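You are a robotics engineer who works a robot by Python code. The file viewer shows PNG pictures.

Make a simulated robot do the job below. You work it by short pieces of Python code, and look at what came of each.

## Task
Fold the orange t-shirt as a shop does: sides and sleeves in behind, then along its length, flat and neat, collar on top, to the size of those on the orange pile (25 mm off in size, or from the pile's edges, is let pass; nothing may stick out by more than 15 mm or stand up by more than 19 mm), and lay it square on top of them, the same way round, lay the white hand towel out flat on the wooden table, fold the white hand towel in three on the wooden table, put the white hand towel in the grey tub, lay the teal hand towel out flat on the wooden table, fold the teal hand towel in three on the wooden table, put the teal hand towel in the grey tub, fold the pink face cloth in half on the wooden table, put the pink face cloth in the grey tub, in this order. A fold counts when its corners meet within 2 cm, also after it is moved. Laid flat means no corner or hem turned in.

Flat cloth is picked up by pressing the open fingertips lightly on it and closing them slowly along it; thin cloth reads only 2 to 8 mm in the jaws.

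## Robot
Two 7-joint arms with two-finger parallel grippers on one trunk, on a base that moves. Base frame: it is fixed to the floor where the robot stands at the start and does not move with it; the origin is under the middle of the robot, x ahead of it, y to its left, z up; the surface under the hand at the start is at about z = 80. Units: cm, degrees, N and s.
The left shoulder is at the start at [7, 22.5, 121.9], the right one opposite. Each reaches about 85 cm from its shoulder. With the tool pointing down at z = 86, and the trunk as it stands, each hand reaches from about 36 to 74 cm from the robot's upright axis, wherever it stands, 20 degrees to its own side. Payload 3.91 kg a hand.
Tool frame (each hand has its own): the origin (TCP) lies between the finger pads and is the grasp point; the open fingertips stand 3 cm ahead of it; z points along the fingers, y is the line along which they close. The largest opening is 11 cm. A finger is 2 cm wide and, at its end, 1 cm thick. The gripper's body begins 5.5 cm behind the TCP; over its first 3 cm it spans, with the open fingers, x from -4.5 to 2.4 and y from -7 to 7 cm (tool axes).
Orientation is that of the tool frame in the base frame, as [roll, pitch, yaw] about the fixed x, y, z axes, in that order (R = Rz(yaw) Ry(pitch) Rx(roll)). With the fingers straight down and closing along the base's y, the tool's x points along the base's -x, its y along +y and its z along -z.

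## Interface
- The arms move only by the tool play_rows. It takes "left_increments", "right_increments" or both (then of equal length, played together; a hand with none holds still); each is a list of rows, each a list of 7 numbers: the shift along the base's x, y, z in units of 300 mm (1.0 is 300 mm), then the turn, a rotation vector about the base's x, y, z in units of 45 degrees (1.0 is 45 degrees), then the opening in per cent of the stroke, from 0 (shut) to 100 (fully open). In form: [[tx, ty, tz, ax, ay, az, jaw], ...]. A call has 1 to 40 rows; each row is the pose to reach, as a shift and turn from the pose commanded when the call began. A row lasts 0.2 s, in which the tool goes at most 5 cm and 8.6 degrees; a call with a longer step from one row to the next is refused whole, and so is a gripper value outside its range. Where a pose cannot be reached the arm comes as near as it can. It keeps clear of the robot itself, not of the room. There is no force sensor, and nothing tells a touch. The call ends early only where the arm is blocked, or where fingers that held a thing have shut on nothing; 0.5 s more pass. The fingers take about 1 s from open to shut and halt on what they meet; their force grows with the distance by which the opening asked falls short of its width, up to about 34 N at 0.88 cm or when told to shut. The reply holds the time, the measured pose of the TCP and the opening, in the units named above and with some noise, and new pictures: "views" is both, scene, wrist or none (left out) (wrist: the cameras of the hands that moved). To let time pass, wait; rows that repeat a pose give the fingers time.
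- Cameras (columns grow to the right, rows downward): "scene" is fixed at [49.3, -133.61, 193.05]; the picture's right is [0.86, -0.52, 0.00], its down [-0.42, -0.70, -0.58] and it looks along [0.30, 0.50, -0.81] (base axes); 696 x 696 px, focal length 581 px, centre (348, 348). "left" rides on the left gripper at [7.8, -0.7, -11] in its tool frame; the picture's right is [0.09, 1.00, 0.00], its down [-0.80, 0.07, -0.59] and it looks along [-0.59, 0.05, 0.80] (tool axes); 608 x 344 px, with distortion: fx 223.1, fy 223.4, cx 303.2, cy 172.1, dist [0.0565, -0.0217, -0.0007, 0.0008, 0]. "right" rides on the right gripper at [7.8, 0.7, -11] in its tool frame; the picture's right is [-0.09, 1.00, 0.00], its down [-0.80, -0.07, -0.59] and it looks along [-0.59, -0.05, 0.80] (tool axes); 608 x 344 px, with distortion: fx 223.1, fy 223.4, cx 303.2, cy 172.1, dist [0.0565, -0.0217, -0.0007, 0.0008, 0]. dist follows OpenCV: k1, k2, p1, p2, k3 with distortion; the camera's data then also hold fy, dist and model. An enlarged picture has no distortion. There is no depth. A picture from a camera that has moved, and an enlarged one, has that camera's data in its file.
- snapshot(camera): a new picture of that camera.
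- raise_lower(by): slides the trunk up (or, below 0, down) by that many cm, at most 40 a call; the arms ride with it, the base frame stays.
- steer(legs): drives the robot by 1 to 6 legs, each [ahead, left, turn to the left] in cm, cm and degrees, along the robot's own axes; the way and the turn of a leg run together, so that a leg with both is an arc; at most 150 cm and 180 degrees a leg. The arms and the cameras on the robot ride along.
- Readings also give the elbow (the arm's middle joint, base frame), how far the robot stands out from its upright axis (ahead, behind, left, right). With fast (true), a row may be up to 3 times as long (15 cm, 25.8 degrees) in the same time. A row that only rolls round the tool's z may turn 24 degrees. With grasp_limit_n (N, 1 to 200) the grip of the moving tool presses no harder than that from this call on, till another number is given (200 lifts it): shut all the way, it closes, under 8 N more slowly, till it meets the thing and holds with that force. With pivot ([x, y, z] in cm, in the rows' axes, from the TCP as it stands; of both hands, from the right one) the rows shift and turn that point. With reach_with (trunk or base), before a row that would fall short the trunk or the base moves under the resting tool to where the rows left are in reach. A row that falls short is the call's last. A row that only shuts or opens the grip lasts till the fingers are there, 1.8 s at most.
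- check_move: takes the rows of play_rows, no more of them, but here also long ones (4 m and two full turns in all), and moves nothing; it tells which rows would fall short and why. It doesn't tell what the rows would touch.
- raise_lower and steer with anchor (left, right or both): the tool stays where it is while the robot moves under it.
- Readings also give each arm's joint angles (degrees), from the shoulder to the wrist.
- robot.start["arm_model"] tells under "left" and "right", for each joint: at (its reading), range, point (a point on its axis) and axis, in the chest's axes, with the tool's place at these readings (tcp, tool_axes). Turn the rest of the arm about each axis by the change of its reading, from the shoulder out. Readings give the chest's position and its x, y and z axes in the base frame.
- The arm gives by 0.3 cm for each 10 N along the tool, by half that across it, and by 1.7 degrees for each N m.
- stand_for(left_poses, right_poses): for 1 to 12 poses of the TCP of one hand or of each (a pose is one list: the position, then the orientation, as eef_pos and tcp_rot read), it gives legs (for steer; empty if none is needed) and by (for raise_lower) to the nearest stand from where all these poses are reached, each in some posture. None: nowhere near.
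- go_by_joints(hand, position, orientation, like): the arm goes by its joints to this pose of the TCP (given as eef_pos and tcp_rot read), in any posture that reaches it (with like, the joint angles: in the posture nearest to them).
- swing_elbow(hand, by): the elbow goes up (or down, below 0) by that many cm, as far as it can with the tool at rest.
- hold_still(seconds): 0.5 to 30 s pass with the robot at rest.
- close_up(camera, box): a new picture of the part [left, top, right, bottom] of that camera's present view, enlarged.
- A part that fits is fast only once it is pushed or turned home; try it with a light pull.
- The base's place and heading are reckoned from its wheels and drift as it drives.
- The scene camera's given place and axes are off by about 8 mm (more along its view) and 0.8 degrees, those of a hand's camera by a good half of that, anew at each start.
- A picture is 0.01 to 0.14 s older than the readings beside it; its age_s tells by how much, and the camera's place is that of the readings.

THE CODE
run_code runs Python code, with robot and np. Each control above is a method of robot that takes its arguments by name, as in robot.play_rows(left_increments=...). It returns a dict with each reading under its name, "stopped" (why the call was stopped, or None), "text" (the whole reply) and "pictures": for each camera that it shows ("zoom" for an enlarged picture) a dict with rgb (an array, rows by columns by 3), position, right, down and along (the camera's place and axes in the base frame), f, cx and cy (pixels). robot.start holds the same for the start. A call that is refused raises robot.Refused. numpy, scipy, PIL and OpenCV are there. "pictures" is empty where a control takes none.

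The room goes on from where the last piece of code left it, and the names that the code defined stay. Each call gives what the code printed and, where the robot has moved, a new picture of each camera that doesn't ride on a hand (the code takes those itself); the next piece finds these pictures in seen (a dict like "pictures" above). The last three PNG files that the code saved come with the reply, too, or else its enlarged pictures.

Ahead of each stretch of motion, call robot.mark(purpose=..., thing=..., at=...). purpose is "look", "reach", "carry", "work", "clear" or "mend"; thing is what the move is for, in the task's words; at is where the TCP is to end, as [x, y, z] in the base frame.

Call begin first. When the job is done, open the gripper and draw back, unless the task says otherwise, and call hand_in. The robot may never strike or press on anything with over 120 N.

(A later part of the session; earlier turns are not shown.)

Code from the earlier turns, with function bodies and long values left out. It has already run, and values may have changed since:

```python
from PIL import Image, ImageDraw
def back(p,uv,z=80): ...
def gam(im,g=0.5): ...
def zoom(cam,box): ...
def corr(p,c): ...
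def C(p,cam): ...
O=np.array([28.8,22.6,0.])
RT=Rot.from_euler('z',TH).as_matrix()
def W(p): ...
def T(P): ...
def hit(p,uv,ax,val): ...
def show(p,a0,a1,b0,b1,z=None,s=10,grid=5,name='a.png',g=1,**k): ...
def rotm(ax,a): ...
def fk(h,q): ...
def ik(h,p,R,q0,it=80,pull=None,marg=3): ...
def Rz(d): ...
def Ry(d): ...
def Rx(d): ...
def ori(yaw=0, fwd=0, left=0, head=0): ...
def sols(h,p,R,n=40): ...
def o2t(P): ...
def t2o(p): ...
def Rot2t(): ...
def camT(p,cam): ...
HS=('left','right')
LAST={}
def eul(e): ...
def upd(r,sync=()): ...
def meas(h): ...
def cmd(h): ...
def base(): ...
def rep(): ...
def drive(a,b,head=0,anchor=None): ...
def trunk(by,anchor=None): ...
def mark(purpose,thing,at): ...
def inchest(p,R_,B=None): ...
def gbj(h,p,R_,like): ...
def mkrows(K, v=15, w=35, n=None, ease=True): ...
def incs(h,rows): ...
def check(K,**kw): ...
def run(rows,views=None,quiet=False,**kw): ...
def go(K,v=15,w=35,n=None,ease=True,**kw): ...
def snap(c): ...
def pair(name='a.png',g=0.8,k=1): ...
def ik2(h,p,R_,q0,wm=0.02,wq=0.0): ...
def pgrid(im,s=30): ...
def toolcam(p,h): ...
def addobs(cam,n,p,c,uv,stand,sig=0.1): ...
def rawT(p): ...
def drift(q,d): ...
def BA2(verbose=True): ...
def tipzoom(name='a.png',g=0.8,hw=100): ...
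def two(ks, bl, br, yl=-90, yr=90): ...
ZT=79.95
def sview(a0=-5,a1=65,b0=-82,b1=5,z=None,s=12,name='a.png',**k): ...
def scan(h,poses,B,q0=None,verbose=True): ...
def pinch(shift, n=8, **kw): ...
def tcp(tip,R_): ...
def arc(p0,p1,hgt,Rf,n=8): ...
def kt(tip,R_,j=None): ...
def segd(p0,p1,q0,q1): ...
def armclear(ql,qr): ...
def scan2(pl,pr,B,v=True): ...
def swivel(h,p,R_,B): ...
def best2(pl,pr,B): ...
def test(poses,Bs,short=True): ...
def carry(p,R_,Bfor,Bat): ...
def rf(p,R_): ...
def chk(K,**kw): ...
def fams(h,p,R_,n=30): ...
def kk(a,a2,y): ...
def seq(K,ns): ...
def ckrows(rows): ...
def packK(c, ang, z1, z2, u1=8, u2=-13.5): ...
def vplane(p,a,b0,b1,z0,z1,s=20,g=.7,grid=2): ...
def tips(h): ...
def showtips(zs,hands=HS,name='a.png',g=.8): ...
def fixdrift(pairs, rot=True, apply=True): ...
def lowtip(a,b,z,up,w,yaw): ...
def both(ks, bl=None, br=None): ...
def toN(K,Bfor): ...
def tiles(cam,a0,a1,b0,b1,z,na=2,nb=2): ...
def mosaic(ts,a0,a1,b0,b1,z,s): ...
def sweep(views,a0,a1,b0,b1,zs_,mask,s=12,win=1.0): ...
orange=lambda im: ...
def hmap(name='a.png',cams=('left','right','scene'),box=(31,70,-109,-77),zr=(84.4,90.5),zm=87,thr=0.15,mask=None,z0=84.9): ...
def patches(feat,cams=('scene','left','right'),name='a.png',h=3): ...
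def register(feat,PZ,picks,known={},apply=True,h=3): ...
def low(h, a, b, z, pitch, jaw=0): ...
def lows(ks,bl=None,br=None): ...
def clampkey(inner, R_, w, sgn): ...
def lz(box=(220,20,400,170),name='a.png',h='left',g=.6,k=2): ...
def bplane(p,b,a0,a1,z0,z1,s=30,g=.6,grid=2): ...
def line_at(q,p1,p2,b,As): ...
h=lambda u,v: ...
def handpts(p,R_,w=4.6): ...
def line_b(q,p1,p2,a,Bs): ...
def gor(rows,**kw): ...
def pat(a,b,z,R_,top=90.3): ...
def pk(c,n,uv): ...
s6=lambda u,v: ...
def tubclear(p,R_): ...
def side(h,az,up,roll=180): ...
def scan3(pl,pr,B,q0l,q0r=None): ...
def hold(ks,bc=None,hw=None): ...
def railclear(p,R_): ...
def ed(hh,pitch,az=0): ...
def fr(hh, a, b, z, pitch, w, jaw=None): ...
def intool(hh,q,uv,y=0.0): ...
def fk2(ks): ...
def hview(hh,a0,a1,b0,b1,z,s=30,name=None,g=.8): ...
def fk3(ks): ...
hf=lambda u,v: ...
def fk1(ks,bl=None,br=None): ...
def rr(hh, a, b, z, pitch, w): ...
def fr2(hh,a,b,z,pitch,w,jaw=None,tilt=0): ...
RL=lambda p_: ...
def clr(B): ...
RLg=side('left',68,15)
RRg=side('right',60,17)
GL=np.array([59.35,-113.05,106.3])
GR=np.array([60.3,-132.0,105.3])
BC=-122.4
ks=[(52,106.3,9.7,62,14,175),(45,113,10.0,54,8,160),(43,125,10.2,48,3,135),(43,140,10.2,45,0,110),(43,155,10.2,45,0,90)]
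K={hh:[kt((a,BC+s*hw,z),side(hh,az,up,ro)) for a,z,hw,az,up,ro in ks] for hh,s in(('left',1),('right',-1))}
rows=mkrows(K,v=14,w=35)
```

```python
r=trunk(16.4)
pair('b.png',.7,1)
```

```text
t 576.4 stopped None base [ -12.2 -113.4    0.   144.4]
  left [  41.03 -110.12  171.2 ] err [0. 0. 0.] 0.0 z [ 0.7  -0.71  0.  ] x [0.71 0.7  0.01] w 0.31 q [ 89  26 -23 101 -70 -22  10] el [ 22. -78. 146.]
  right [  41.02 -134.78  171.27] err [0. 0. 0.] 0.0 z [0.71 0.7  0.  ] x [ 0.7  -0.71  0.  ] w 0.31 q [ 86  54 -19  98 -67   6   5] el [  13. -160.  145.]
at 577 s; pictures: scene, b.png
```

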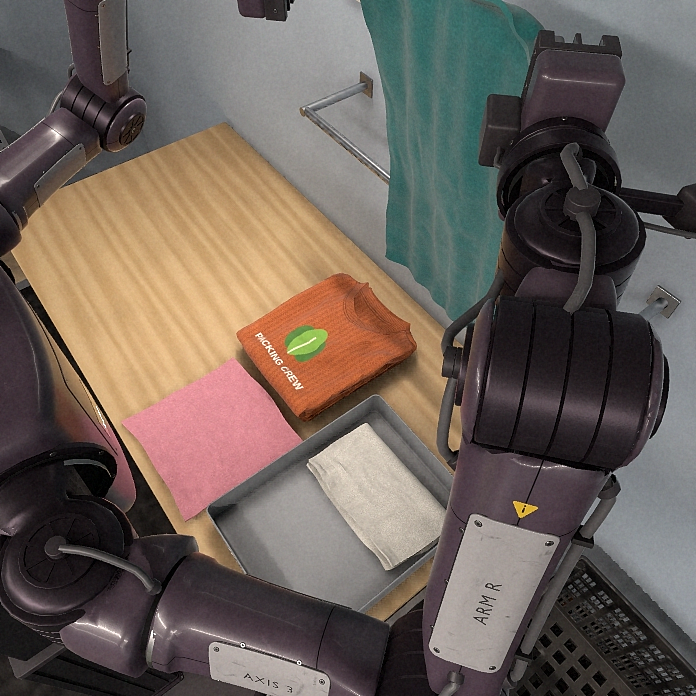

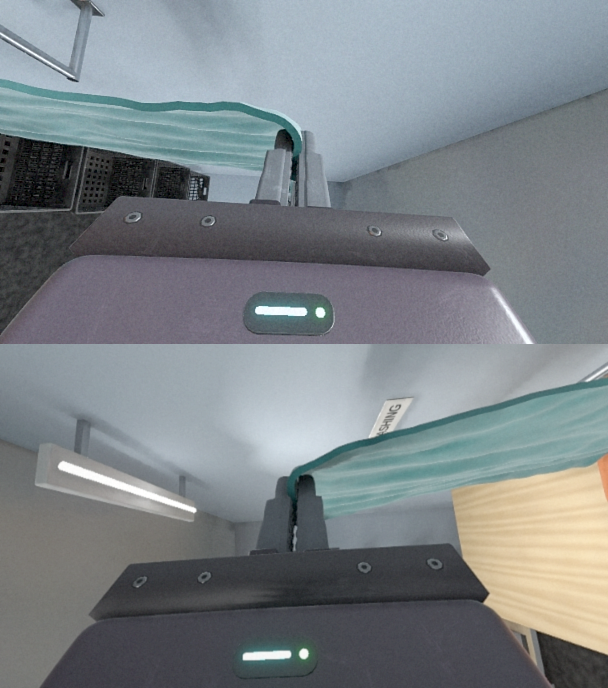

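```python
LK=[(44,152,38,-4),(52.5,137,28,-6),(54.5,129.5,26,-8),(49,125,30,-10),(39.5,116,38,-15),(31,108.5,43,-20),(23,102,47,-25),(15,95,50,-31),(8.7,88,50,-38),(5.0,83.3,50,-42),(3.4,81.6,50,-43)]
K=hold(LK,-41,10.3)
scan3([k[:2] for k in K['left']],[k[:2] for k in K['right']],[-27,-41,0,144.4],LAST['left_joint angles'],LAST['right_joint angles'])
```

```text
L [ 65  38 -31  91 -43 -13 -18] 0.0 41 R [ 66  41 -34  92 -41 -11 -16] 0.0 43 clear 23.9 el [  2.  -1. 136.] [  2. -82. 137.]
  L [ 56  31 -42  78 -20 -14 -34] 0.0 54 R [ 58  33 -45  78 -19 -13 -31] 0.0 56 clear 20.5 el [  3.  -4. 131.] [  3. -78. 132.]
  L [ 54  27 -46  69 -13 -11 -37] 0.0 50 R [ 55  29 -49  69 -12 -10 -35] 0.0 52 clear 19.7 el [  3.  -6. 130.] [  3. -76. 130.]
  L [ 46  35 -48  81 -12 -10 -35] 0.0 58 R [ 48  37 -51  81 -11  -9 -33] 0.0 60 clear 20.7 el [ -1.  -2. 128.] [ -1. -80. 129.]
  L [ 35  46 -52  92 -10  -4 -36] 0.0 52 R [ 36  47 -55  92  -8  -3 -34] 0.0 52 clear 22.3 el [ -7.   2. 127.] [ -7. -84. 128.]
  L [ 25  53 -56  99  -5  -1 -39] 0.0 45 R [ 27  54 -59  99  -3   0 -38] 0.0 45 clear 22.7 el [-11.   5. 127.] [-11. -87. 128.]
  L [ 18  57 -61 103  -1   1 -44] 0.0 41 R [ 20  58 -64 103   1   1 -43] 0.0 41 clear 22.5 el [-14.   6. 128.] [-14. -88. 128.]
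  L [ 11  58 -66 103   3   1 -51] 0.0 41 R [ 13  58 -69 102   5   1 -50] 0.0 42 clear 21.6 el [-16.   6. 127.] [-16. -88. 128.]
  L [  5  54 -70  98   7  -2 -57] 0.0 46 R [  7  55 -73  98   8  -2 -55] 0.0 46 clear 19.7 el [-18.   5. 125.] [-17. -87. 126.]
  L [  2  50 -71  92   8  -3 -60] 0.0 52 R [  4  50 -74  92  10  -3 -59] 0.0 52 clear 18.5 el [-19.   3. 124.] [-18. -85. 124.]
  L [  0  48 -71  90   9  -2 -61] 0.0 54 R [  2  48 -74  90  10  -2 -60] 0.0 54 clear 18.3 el [-20.   3. 123.] [-19. -85. 123.]
at 577 s; pictures: none, as the robot has not moved
```

```python
mark('carry','teal hand towel',(2,-29,83.7))
drive(-27,-40,0)
LK=[(42,153,40,-4),(52.5,137,33,-7),(54.5,129.5,32,-9),(49,125,34,-10),(39.5,116,40,-15),(31,108.5,44,-20),(23,102,47,-25),(15,95,50,-31),(9.2,88.3,50,-38),(6.2,84.2,50,-42)]
BC=-41;HW=10.3
r=gor(mkrows(hold(LK),v=15,w=30))
sview(-10,62,-65,-15,s=16,name='a.png')
pair('b.png',.7,2)
```

```text
t 581.6 stopped None base [-28.  -40.    0.8 144.4]
  left [ 25.47 -36.13 171.29] err [0. 0. 0.] 0.0 z [ 0.72 -0.7   0.  ] x [ 0.7   0.72 -0.  ] w 0.31 q [ 90  26 -23 101 -70 -23  10] el [  6.  -4. 146.]
  right [ 25.84 -60.79 171.35] err [0. 0. 0.] 0.0 z [0.7  0.71 0.  ] x [ 0.71 -0.7   0.  ] w 0.31 q [ 86  54 -19  98 -67   6   5] el [ -2. -86. 145.]
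41 every row is in reach
t 591.8 stopped None base [-28.  -40.    0.8 144.4]
  left [  4.71 -29.08  86.19] err [-0.05 -0.09 -0.02] 0.3 z [ 0.48 -0.57 -0.67] x [ 0.76  0.64 -0.  ] w 0.31 q [ -6  46 -56  93  -1  -4 -66] el [-22.   3. 122.]
  right [  4.76 -53.01  86.24] err [-0.   -0.01  0.03] 0.2 z [ 0.48  0.57 -0.67] x [ 0.77 -0.64  0.  ] w 0.31 q [ -1  51 -64  94   5  -2 -60] el [-20. -85. 124.]
at 592 s; pictures: scene, a.png, b.png
```

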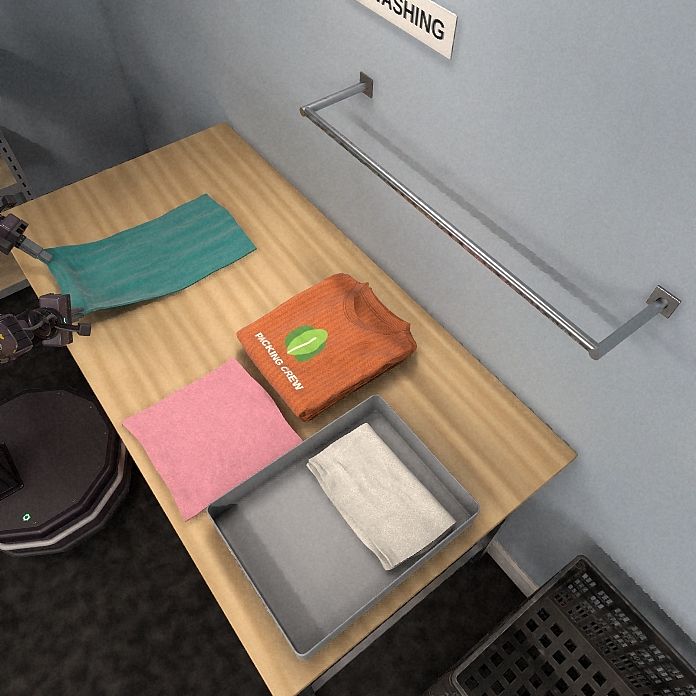

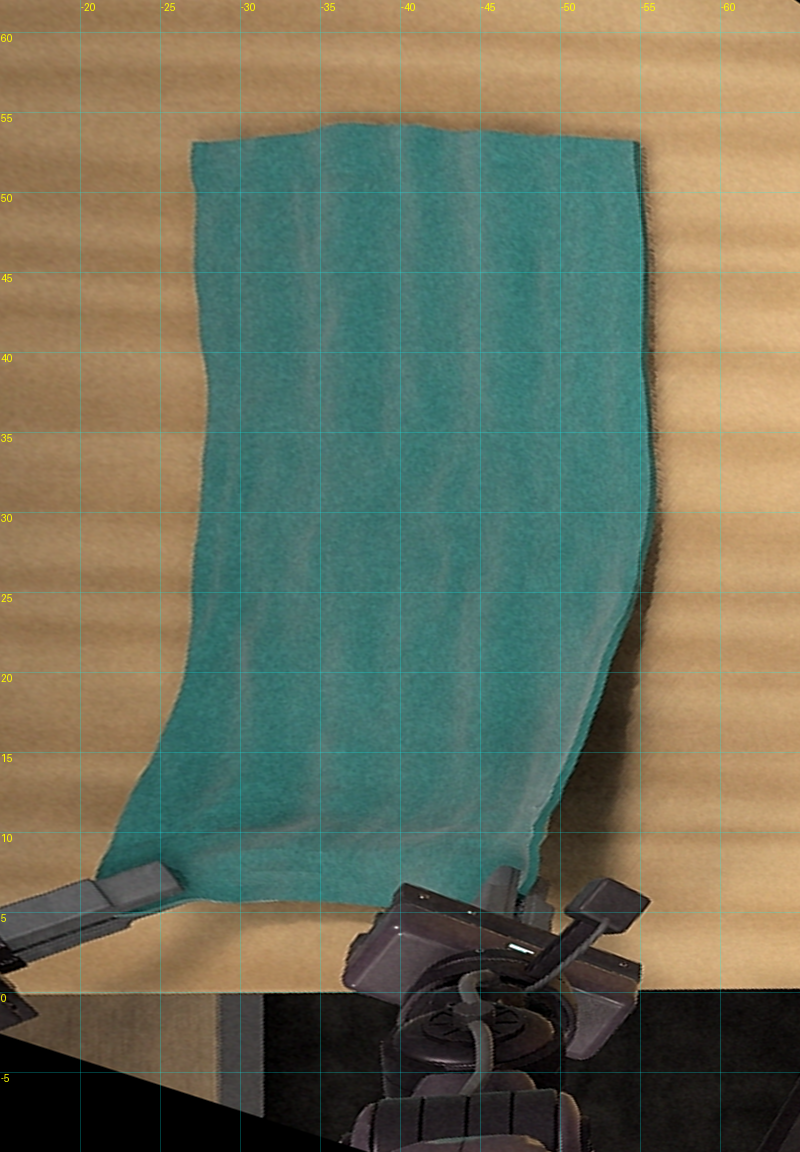

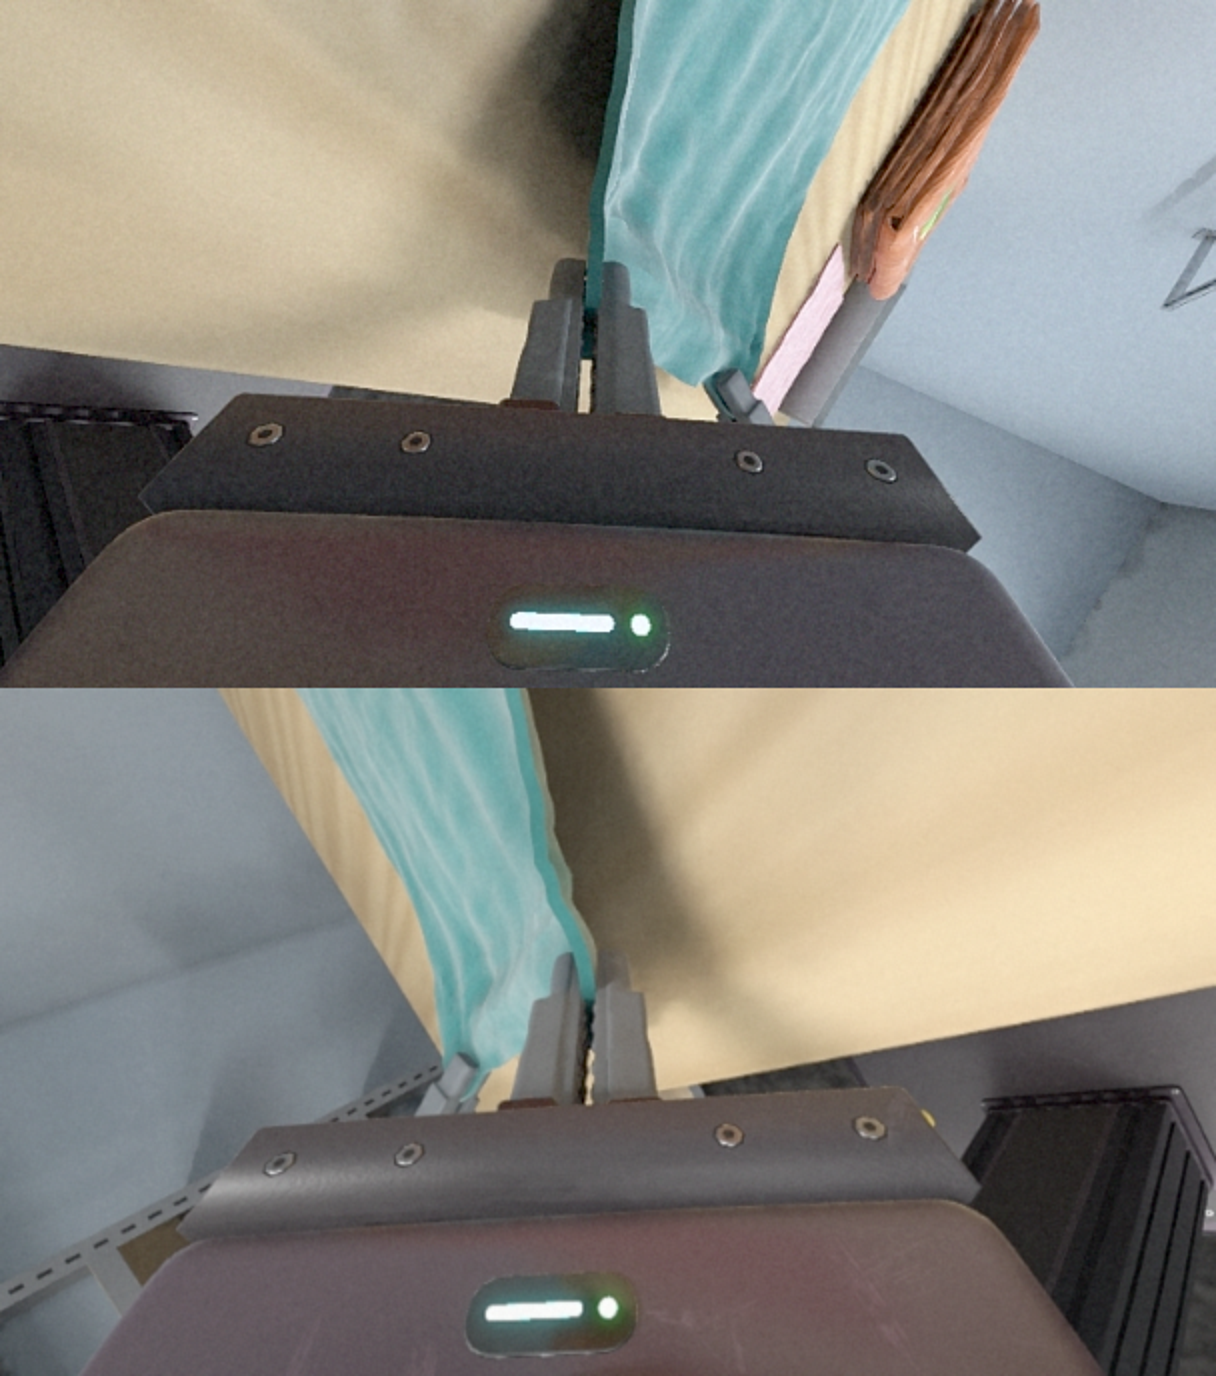

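```python
z1=zoom('scene',[15,228,73,286]);showtips(z1,['left'],name='b.png');z2=zoom('scene',[45,285,103,343]);showtips(z2,['right'],name='c.png')
for hh in HS:
    f=camT(snap(hh),hh)
    uv=[(10,173),(160,192)] if hh=='left' else [(350,198),(595,151)]
    print(hh,[back(f,u,ZT).round(2) for u in uv])
```

```text
left (-1, -1) [  5.4 -31.3  84.1] 364.0 449.8
left (-1, 1) [  6.8 -30.1  84.1] 410.3 385.8
left (1, -1) [  5.5 -31.5  84.3] 368.2 443.9
left (1, 1) [  6.9 -30.3  84.3] 414.6 379.9
right (-1, -1) [  5.5 -50.6  84.4] 356.2 328.4
right (-1, 1) [  7.  -51.8  84.4] 450.5 332.7
right (1, -1) [  5.4 -50.8  84.1] 357.3 343.8
right (1, 1) [  6.9 -52.   84.1] 451.5 348.1
left [array([ -0.94, -20.78,  79.95]), array([ -0.85, -26.68,  79.95])]
right [array([ -0.27, -48.38,  79.95]), array([ -0.09, -62.56,  79.95])]
at 592 s; pictures: b.png, c.png
```

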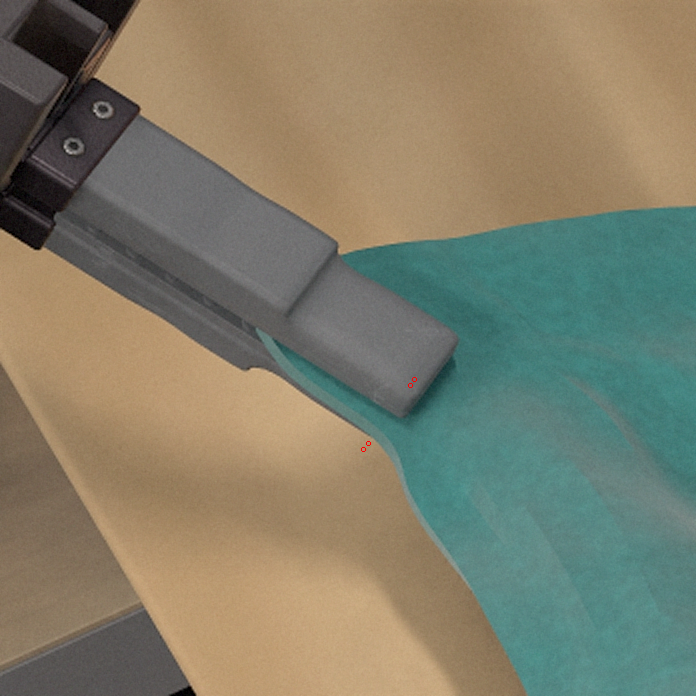

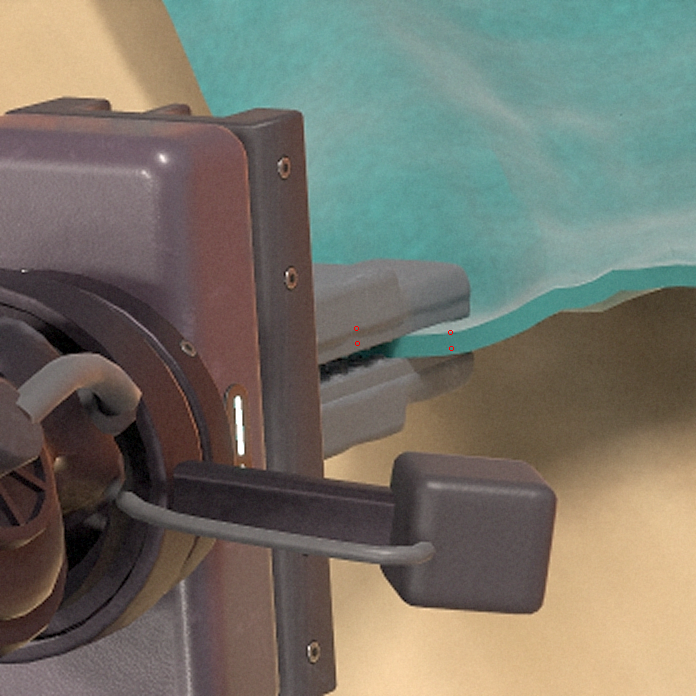

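```python
q1=camT(z1,'scene');q2=camT(z2,'scene');tl=tips('left');tr=tips('right')
prs=[(tl[1,-1],back(q1,(403,419),tl[1,-1][2])),(tl[1,1],back(q1,(452,357),tl[1,1][2])),(tr[-1,1],back(q2,(470,318),tr[-1,1][2])),((-0.85,-24),(0.05,-23.8)),((-0.2,-55),(0.15,-54.9))]
fixdrift(prs);rep()
BC=-40.85;HW=10.4
r=gor(mkrows(hold([(5.3,82.4,50,-43),(4.6,81.6,50,-43)]),v=5),quiet=True)
mark('clear','teal hand towel',(2,-22,87))
K={}
for hh,s in(('left',1),('right',-1)):
    p,R_=cmd(hh);inner=p+3*R_[:,2]-s*R_[:,1]*0.15
    K[hh]=[clampkey(inner,R_,1.8,s),clampkey(inner+[0,s*0.3,0],R_,2.2,s),clampkey(inner+[-0.2,s*5.2,0.1],R_,2.6,s),clampkey(inner+[-0.6,s*7.2,2.0],R_,3.0,s)]
r=gor(seq(K,[2,2,5,2]))
sview(-10,60,-65,-15,s=16,name='a.png',g=.8)
pair('b.png',.7,2)
```

```text
[[0.86, 0.26], [0.89, 0.17], [0.46, 0.12], [0.9, 0.2], [0.35, 0.1]]
drift step [ 0.42 -0.1  -0.72]
DR [ 0.77 -3.42 -2.1 ]
t 591.8 stopped None base [-27.4 -39.4   0.1 144.4]
  left [  5.52 -28.93  86.19] err [-0.06 -0.09 -0.02] 0.3 z [ 0.47 -0.58 -0.67] x [ 0.77  0.63 -0.  ] w 0.31 q [ -6  46 -56  93  -1  -4 -66] el [-21.   3. 122.]
  right [  5.27 -52.86  86.24] err [-0.   -0.01  0.03] 0.2 z [ 0.48  0.57 -0.67] x [ 0.76 -0.65  0.  ] w 0.31 q [ -1  51 -64  94   5  -2 -60] el [-20. -84. 124.]
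6 every row is in reach
11 every row is in reach
t 596.9 stopped None base [-27.4 -39.4   0.1 144.4]
  left [  3.2  -22.37  86.63] err [ 0.02 -0.1  -0.  ] 0.4 z [ 0.46 -0.56 -0.68] x [ 0.77  0.64 -0.01] w 3.09 q [-10  55 -55  96   0   1 -63] el [-22.   7. 126.]
  right [  3.15 -59.41  86.64] err [-0.03  0.02  0.01] 0.2 z [ 0.47  0.56 -0.68] x [ 0.77 -0.64  0.  ] w 3.13 q [ -5  60 -63  96   6   4 -58] el [-20. -87. 128.]
at 597 s; pictures: scene, a.png, b.png
```

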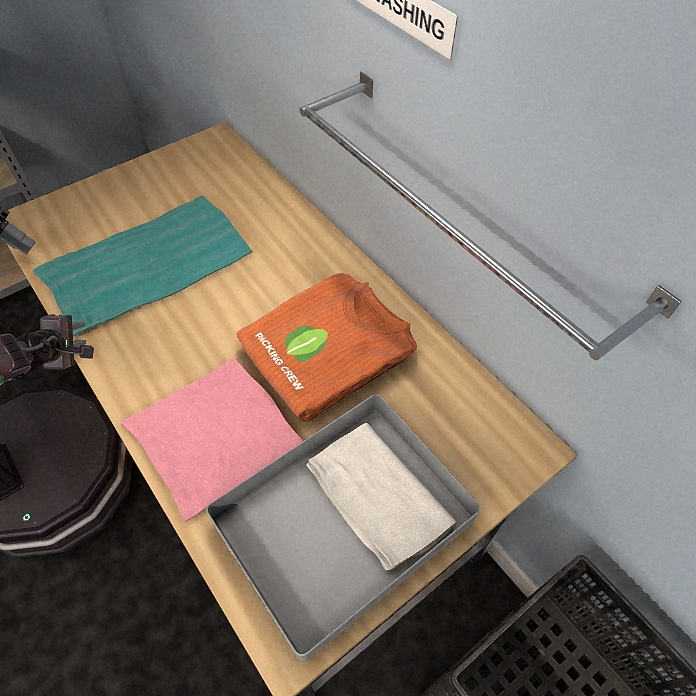

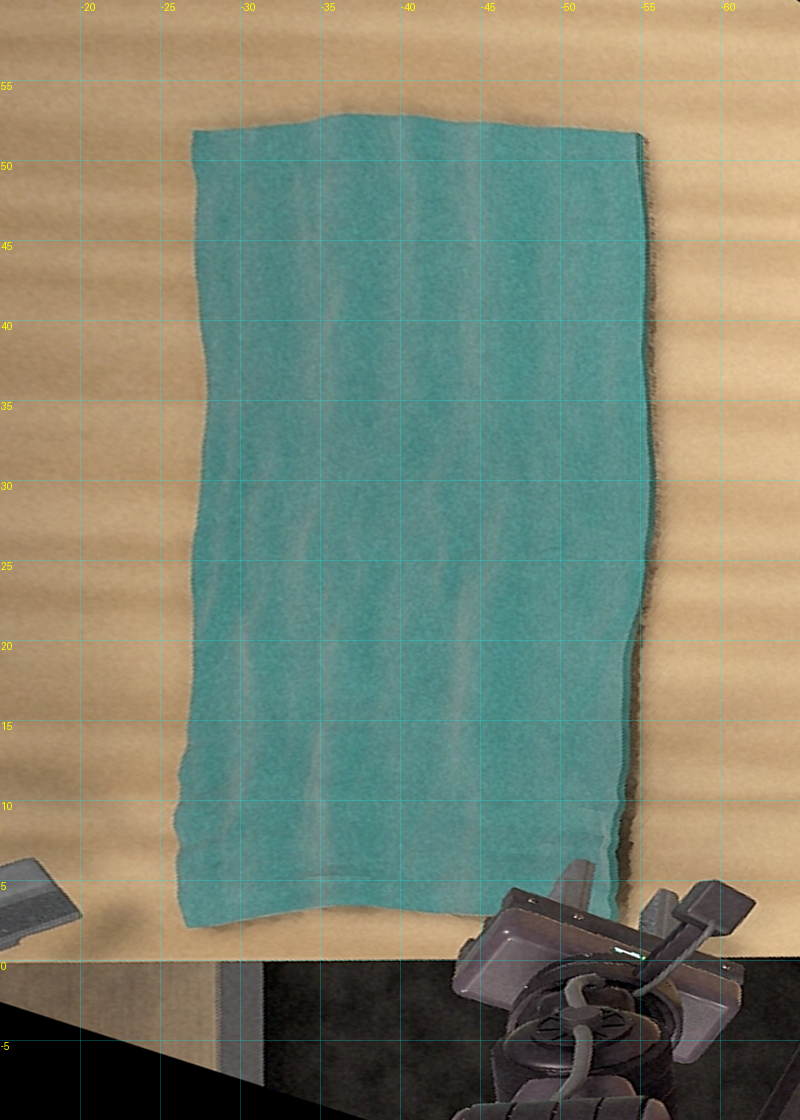

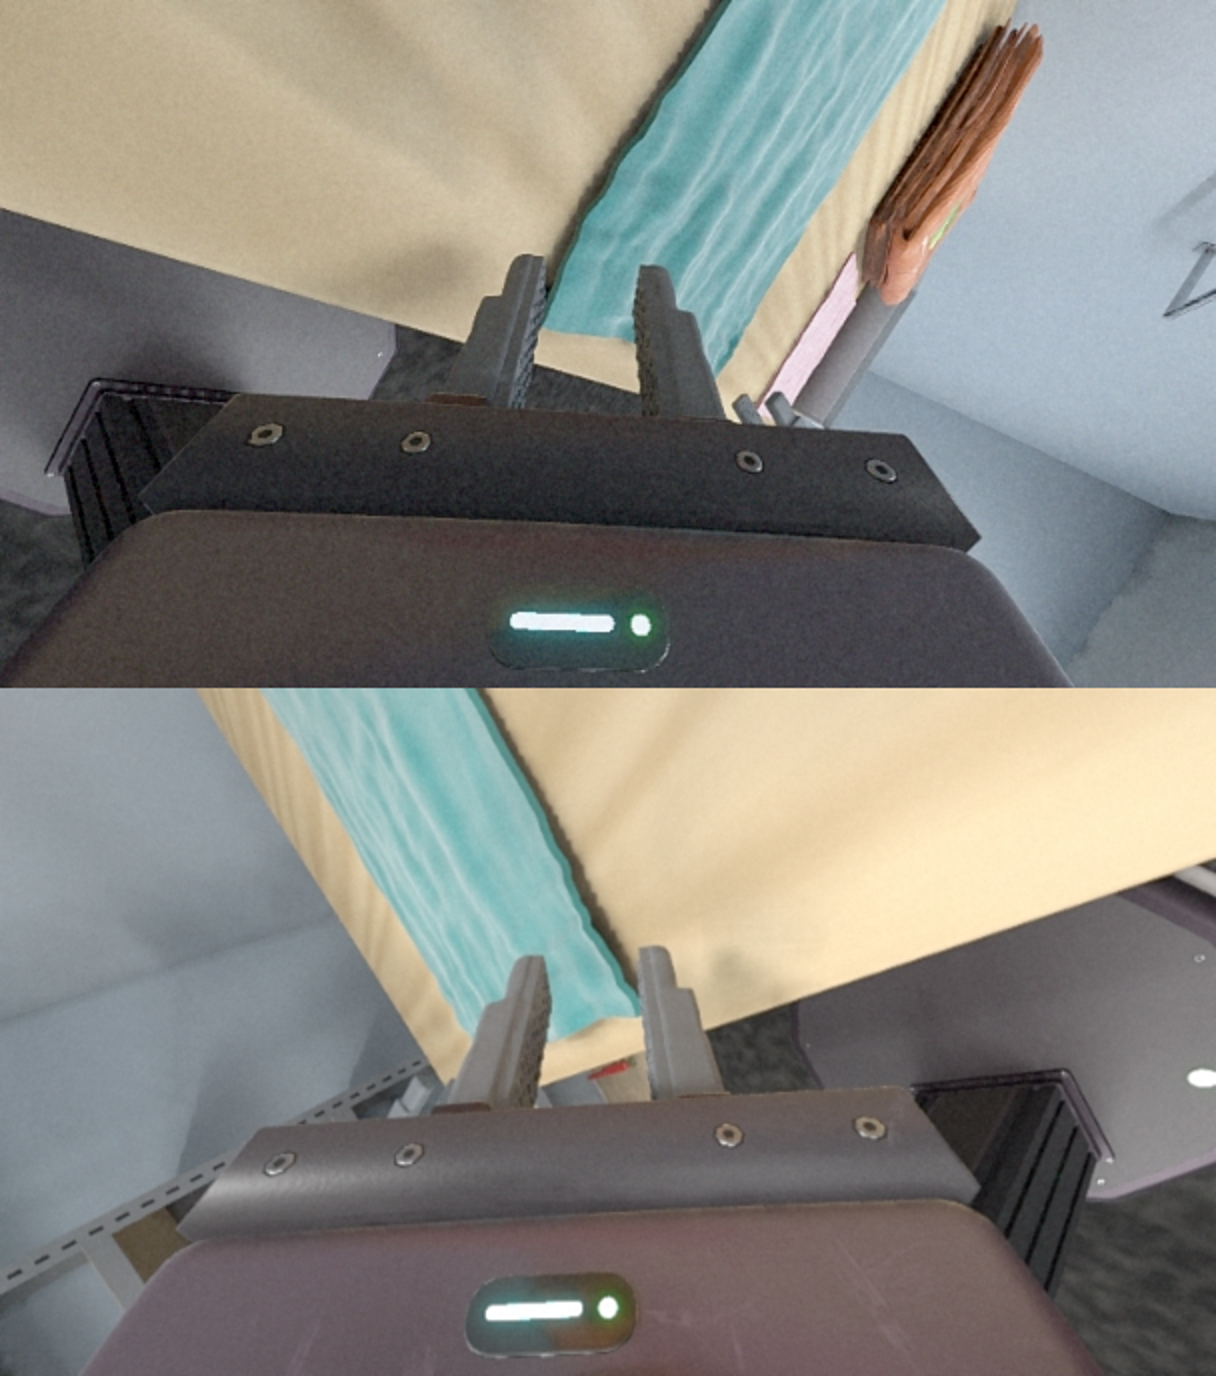

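```python
I1=hview('left',-2,14,-35,-22,80.5,s=40);I2=hview('right',-2,14,-58,-45,80.5,s=40)
Image.fromarray(np.hstack([np.array(I1),np.array(I2)])).save('a.png')
```

```text
at 597 s; pictures: a.png
```

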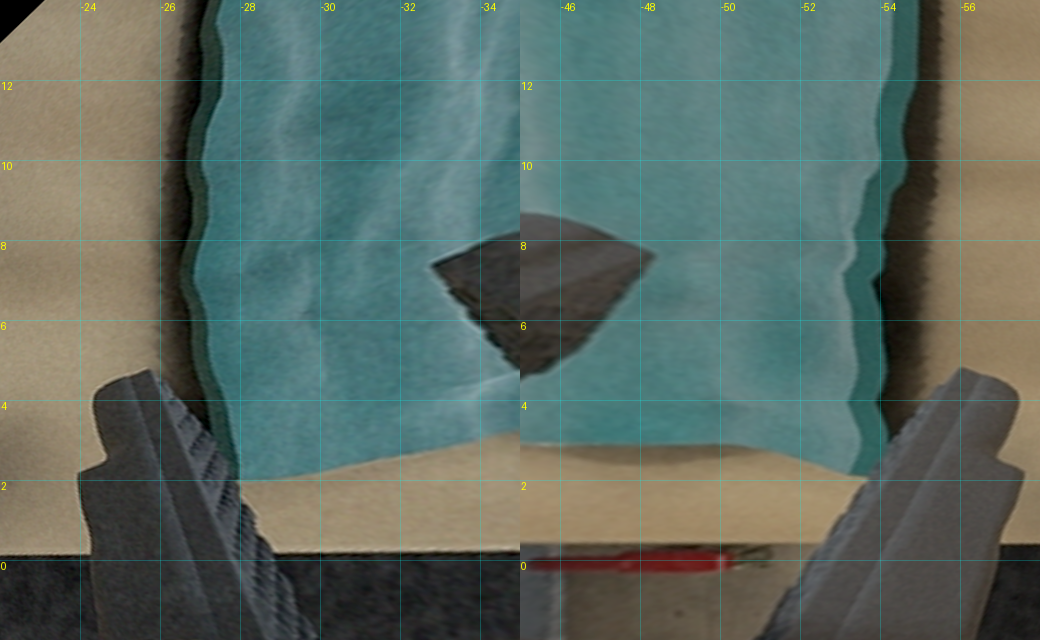

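```python
BL,BR=-28.9,-51.8;W=8.8
mark('reach','teal hand towel',fr('left',0.1,BL,80.55,45,0.3)[0])
K={'left':[fr('left',4.6,BL+1.5,89,45,W),fr('left',5.2,BL,84,45,W),fr('left',5.2,BL,80.05,45,W)],
   'right':[fr('right',4.8,BR-1.5,89,45,W),fr('right',5.5,BR,84,45,W),fr('right',5.5,BR,80.02,45,W)]}
rows=mkrows(K,v=8,w=35)
for hh in HS:
    s=1 if hh=='left' else -1
    print(hh,[((p+3*R_[:,2]-s*R_[:,1]*j*0.055)[[0,2]].round(1).tolist()) for p,R_,j in rows[hh]])
```

```text
Traceback (most recent call last):
  File "code244", line 2, in <module>
    mark('reach','teal hand towel',fr('left',0.1,BL,80.55,45,0.3)[0])
    ~~~~^^^^^^^^^^^^^^^^^^^^^^^^^^^^^^^^^^^^^^^^^^^^^^^^^^^^^^^^^^^^^
  File "code13", line 40, in mark
    def mark(purpose,thing,at): robot.mark(purpose=purpose,thing=thing,at=[float(v) for v in t2o(at)])
                                                                                             ~~~^^^^
  File "code13", line 8, in t2o
    def t2o(p): return W((np.asarray(p,float)-DRC-np.array([DR[0],DR[1],0]))@Rz(DR[2])+DRC)
                       ~^^^^^^^^^^^^^^^^^^^^^^^^^^^^^^^^^^^^^^^^^^^^^^^^^^^^^^^^^^^^^^^^^^^
TypeError: 'float' object is not callable
at 597 s; pictures: none, as the robot has not moved
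```

```python
def W(p): return O+np.asarray(p,float)@RT.T
print(o2t(t2o([1,-20,80])))
BL,BR=-28.9,-51.8;wo=8.8
mark('reach','teal hand towel',fr('left',0.1,BL,80.55,45,0.3)[0])
K={'left':[fr('left',5.0,BL+1.5,88.5,45,wo),fr('left',5.2,BL,84,45,wo),fr('left',5.2,BL,80.05,45,wo)],
   'right':[fr('right',5.2,BR-1.5,88.5,45,wo),fr('right',5.5,BR,84,45,wo),fr('right',5.5,BR,80.02,45,wo)]}
rows=mkrows(K,v=8,w=35)
for hh in HS:
    s=1 if hh=='left' else -1
    print(hh,[((p+3*R_[:,2]-s*R_[:,1]*j*0.055)[[0,2]].round(1).tolist()) for p,R_,j in rows[hh]])
```

```text
[  1. -20.  80.]
left [[3.7, 83.5], [3.0, 83.5], [2.1, 83.4], [1.3, 83.3], [0.6, 83.1], [-0.1, 82.9], [-0.7, 82.6], [-1.1, 82.4], [-1.2, 82.0], [-1.1, 80.5], [-1.0, 78.6], [-1.0, 77.0], [-1.0, 75.5], [-1.0, 74.3], [-1.0, 73.8]]
right [[3.7, 83.5], [3.0, 83.5], [2.2, 83.4], [1.4, 83.3], [0.7, 83.1], [0.1, 82.9], [-0.5, 82.6], [-0.9, 82.4], [-1.0, 82.0], [-0.9, 80.5], [-0.7, 78.6], [-0.7, 77.0], [-0.7, 75.4], [-0.7, 74.3], [-0.7, 73.8]]
at 597 s; pictures: none, as the robot has not moved
```

```python
r=gor(rows)
pair('a.png',.7,1)
K={hh:[fr(hh,0.5,b,z,45,wo),fr(hh,0.2,b,80.55,45,wo-1),fr(hh,0.2,b,80.55,45,0.3,0),fr(hh,0.2,b,80.55,45,0.3,0)] for hh,b,z in(('left',BL,80.05),('right',BR,80.02))}
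e=[meas(hh)[0][2]-cmd(hh)[0][2] for hh in HS];print(e)
if min(e)>0.04: r=gor(seq(K,[6,1,6,1]))
sview(-10,60,-65,-15,s=16,name='c.png',g=.8)
pair('b.png',.7,2)
```

```text
15 every row is in reach
t 600.4 stopped None base [-27.4 -39.4   0.1 144.4]
  left [ -0.02 -29.01  79.23] err [ 0.01 -0.11  0.17] 0.6 z [ 0.71  0.   -0.7 ] x [-0.  1.  0.] w 8.87 q [-21  16 -52  75  42 -11 -62] el [-30. -10. 117.]
  right [  0.23 -51.8   79.19] err [-0.04 -0.    0.16] 0.7 z [ 0.72 -0.   -0.7 ] x [-0. -1. -0.] w 8.87 q [-16  22 -62  75  46 -16 -53] el [-27. -72. 117.]
[np.float64(0.1699494936611643), np.float64(0.15994949366115918)]
14 every row is in reach
t 604.1 stopped None base [-27.4 -39.4   0.1 144.4]
  left [ -2.42 -29.01  82.6 ] err [-0.4  -0.11  0.03] 0.5 z [ 0.7  -0.   -0.71] x [ 0.  1. -0.] w 0.78 q [-27  20 -53  86  45 -15 -66] el [-32.  -8. 118.]
  right [ -2.1  -51.83  82.59] err [-0.07 -0.03  0.02] 0.2 z [ 0.71  0.   -0.71] x [-0. -1. -0.] w 0.0 q [-21  26 -62  86  50 -19 -58] el [-29. -74. 118.]
at 604 s; pictures: scene, a.png, c.png, b.png
```

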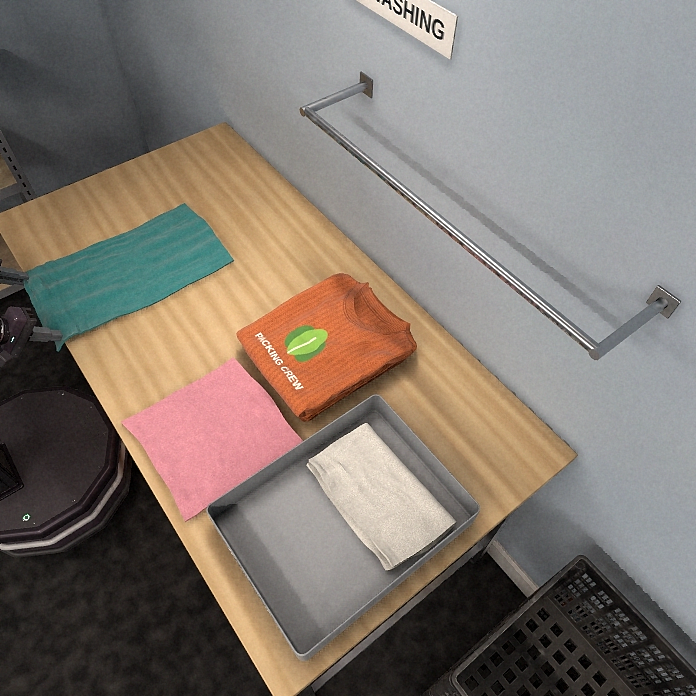

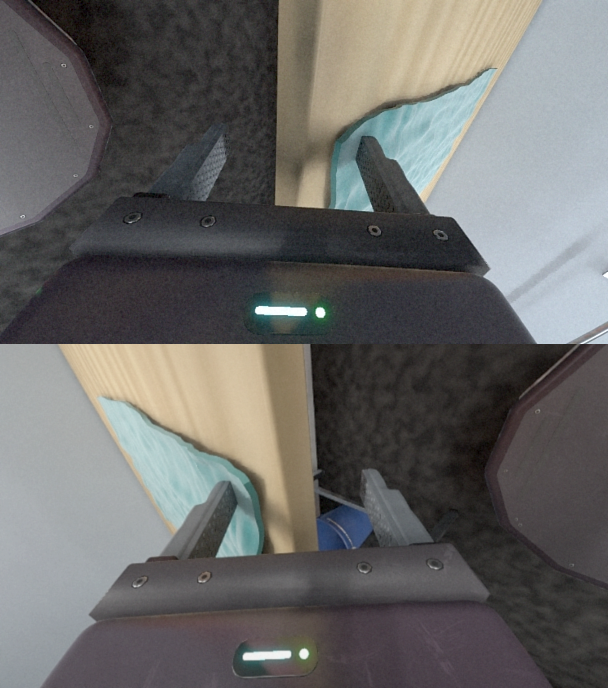

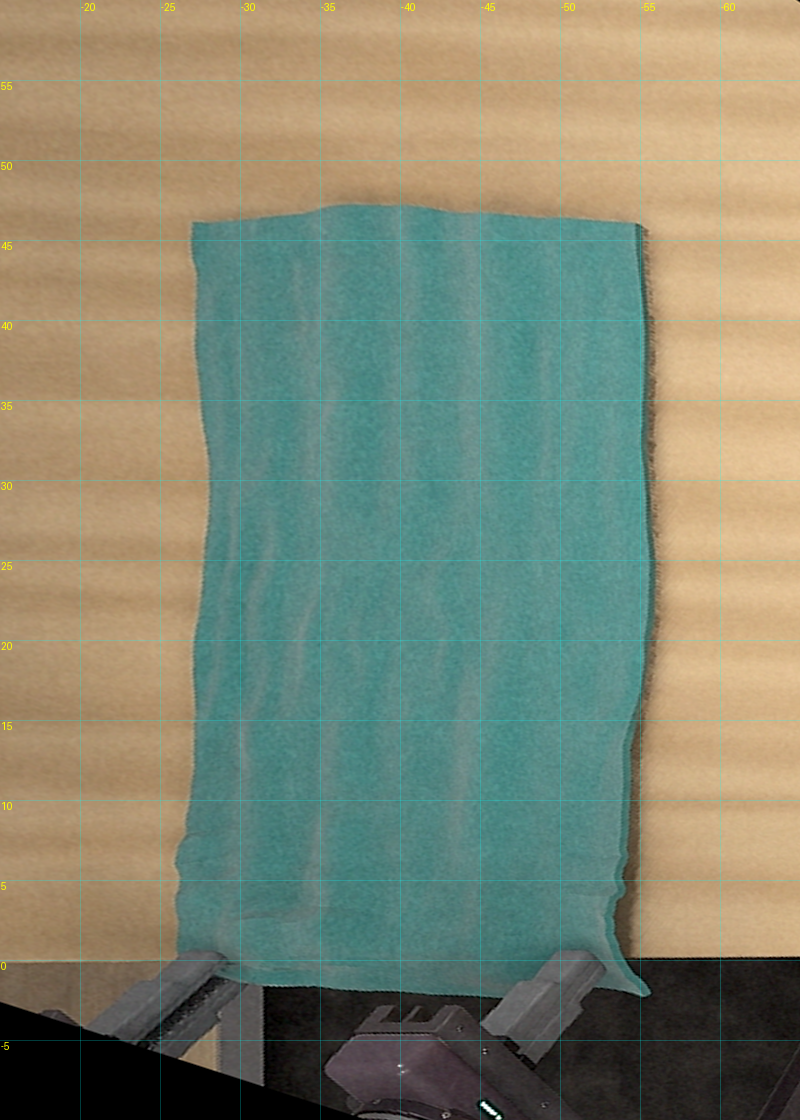

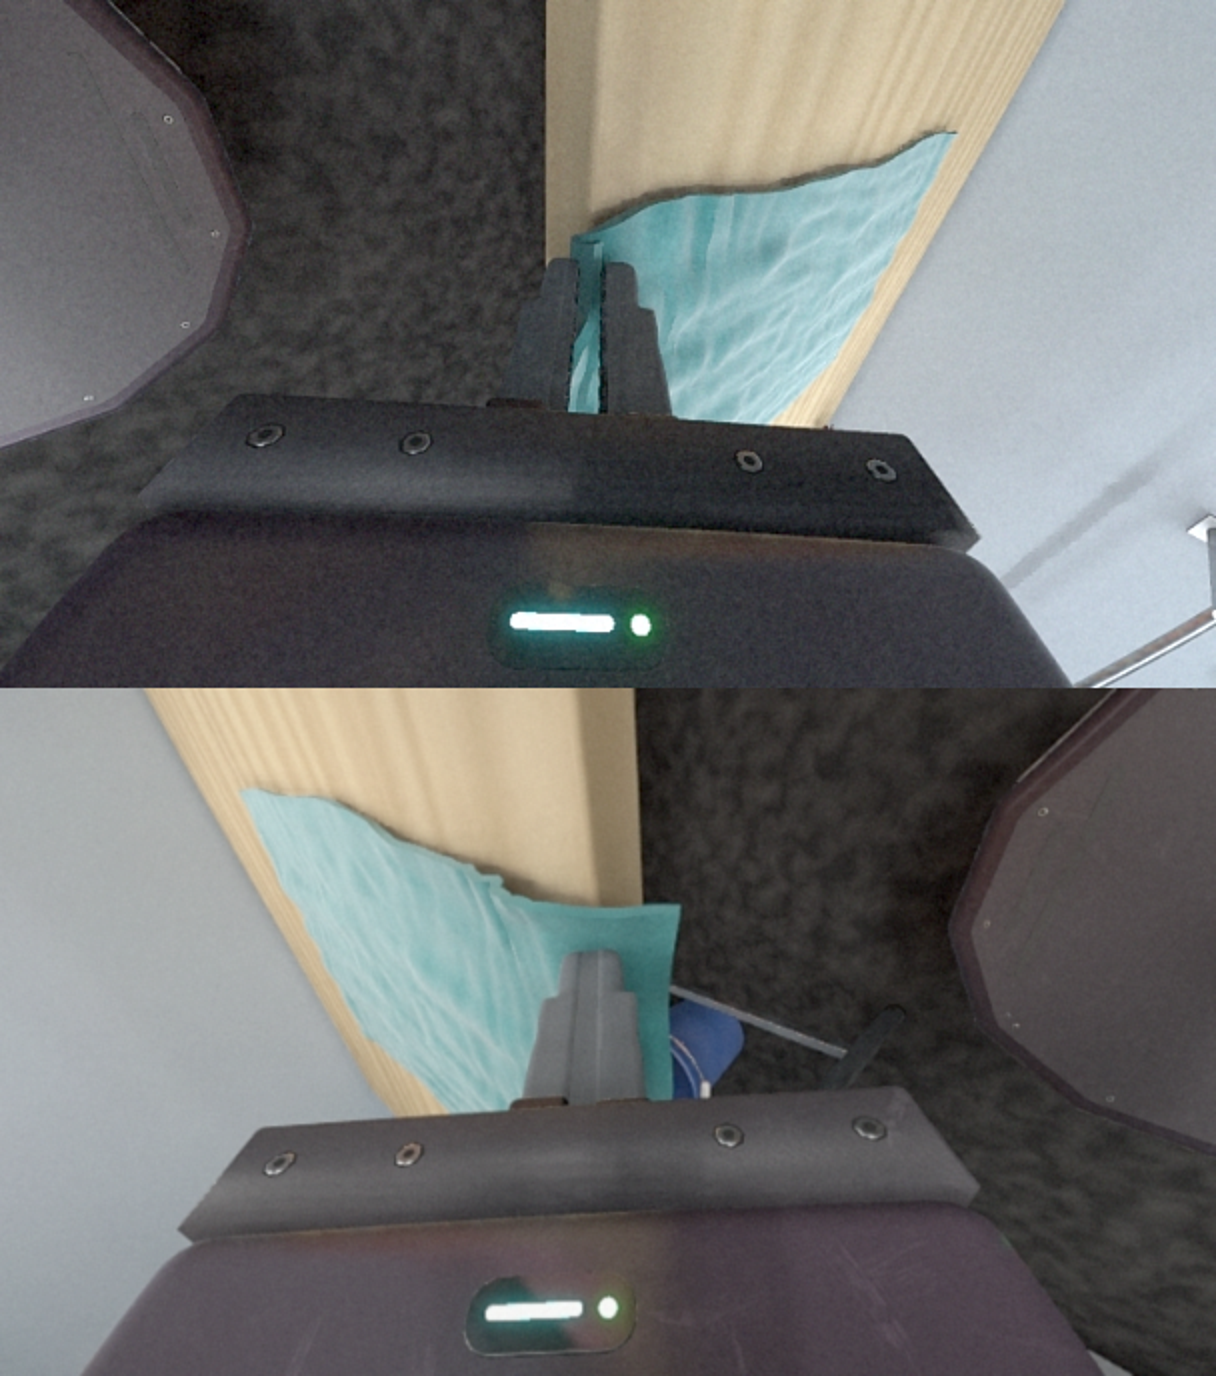

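```python
ql=lz((245,80,355,190),'a.png','left',g=.45,k=2);qr=lz((245,80,375,200),'b.png','right',g=.55,k=2)
z2=zoom('scene',[0,250,110,360]);q2=camT(z2,'scene');Image.fromarray(gam(z2['rgb'],.6)).resize((1392,1392),Image.BICUBIC).save('c.png')
```

```text
at 604 s; pictures: a.png, b.png, c.png
```

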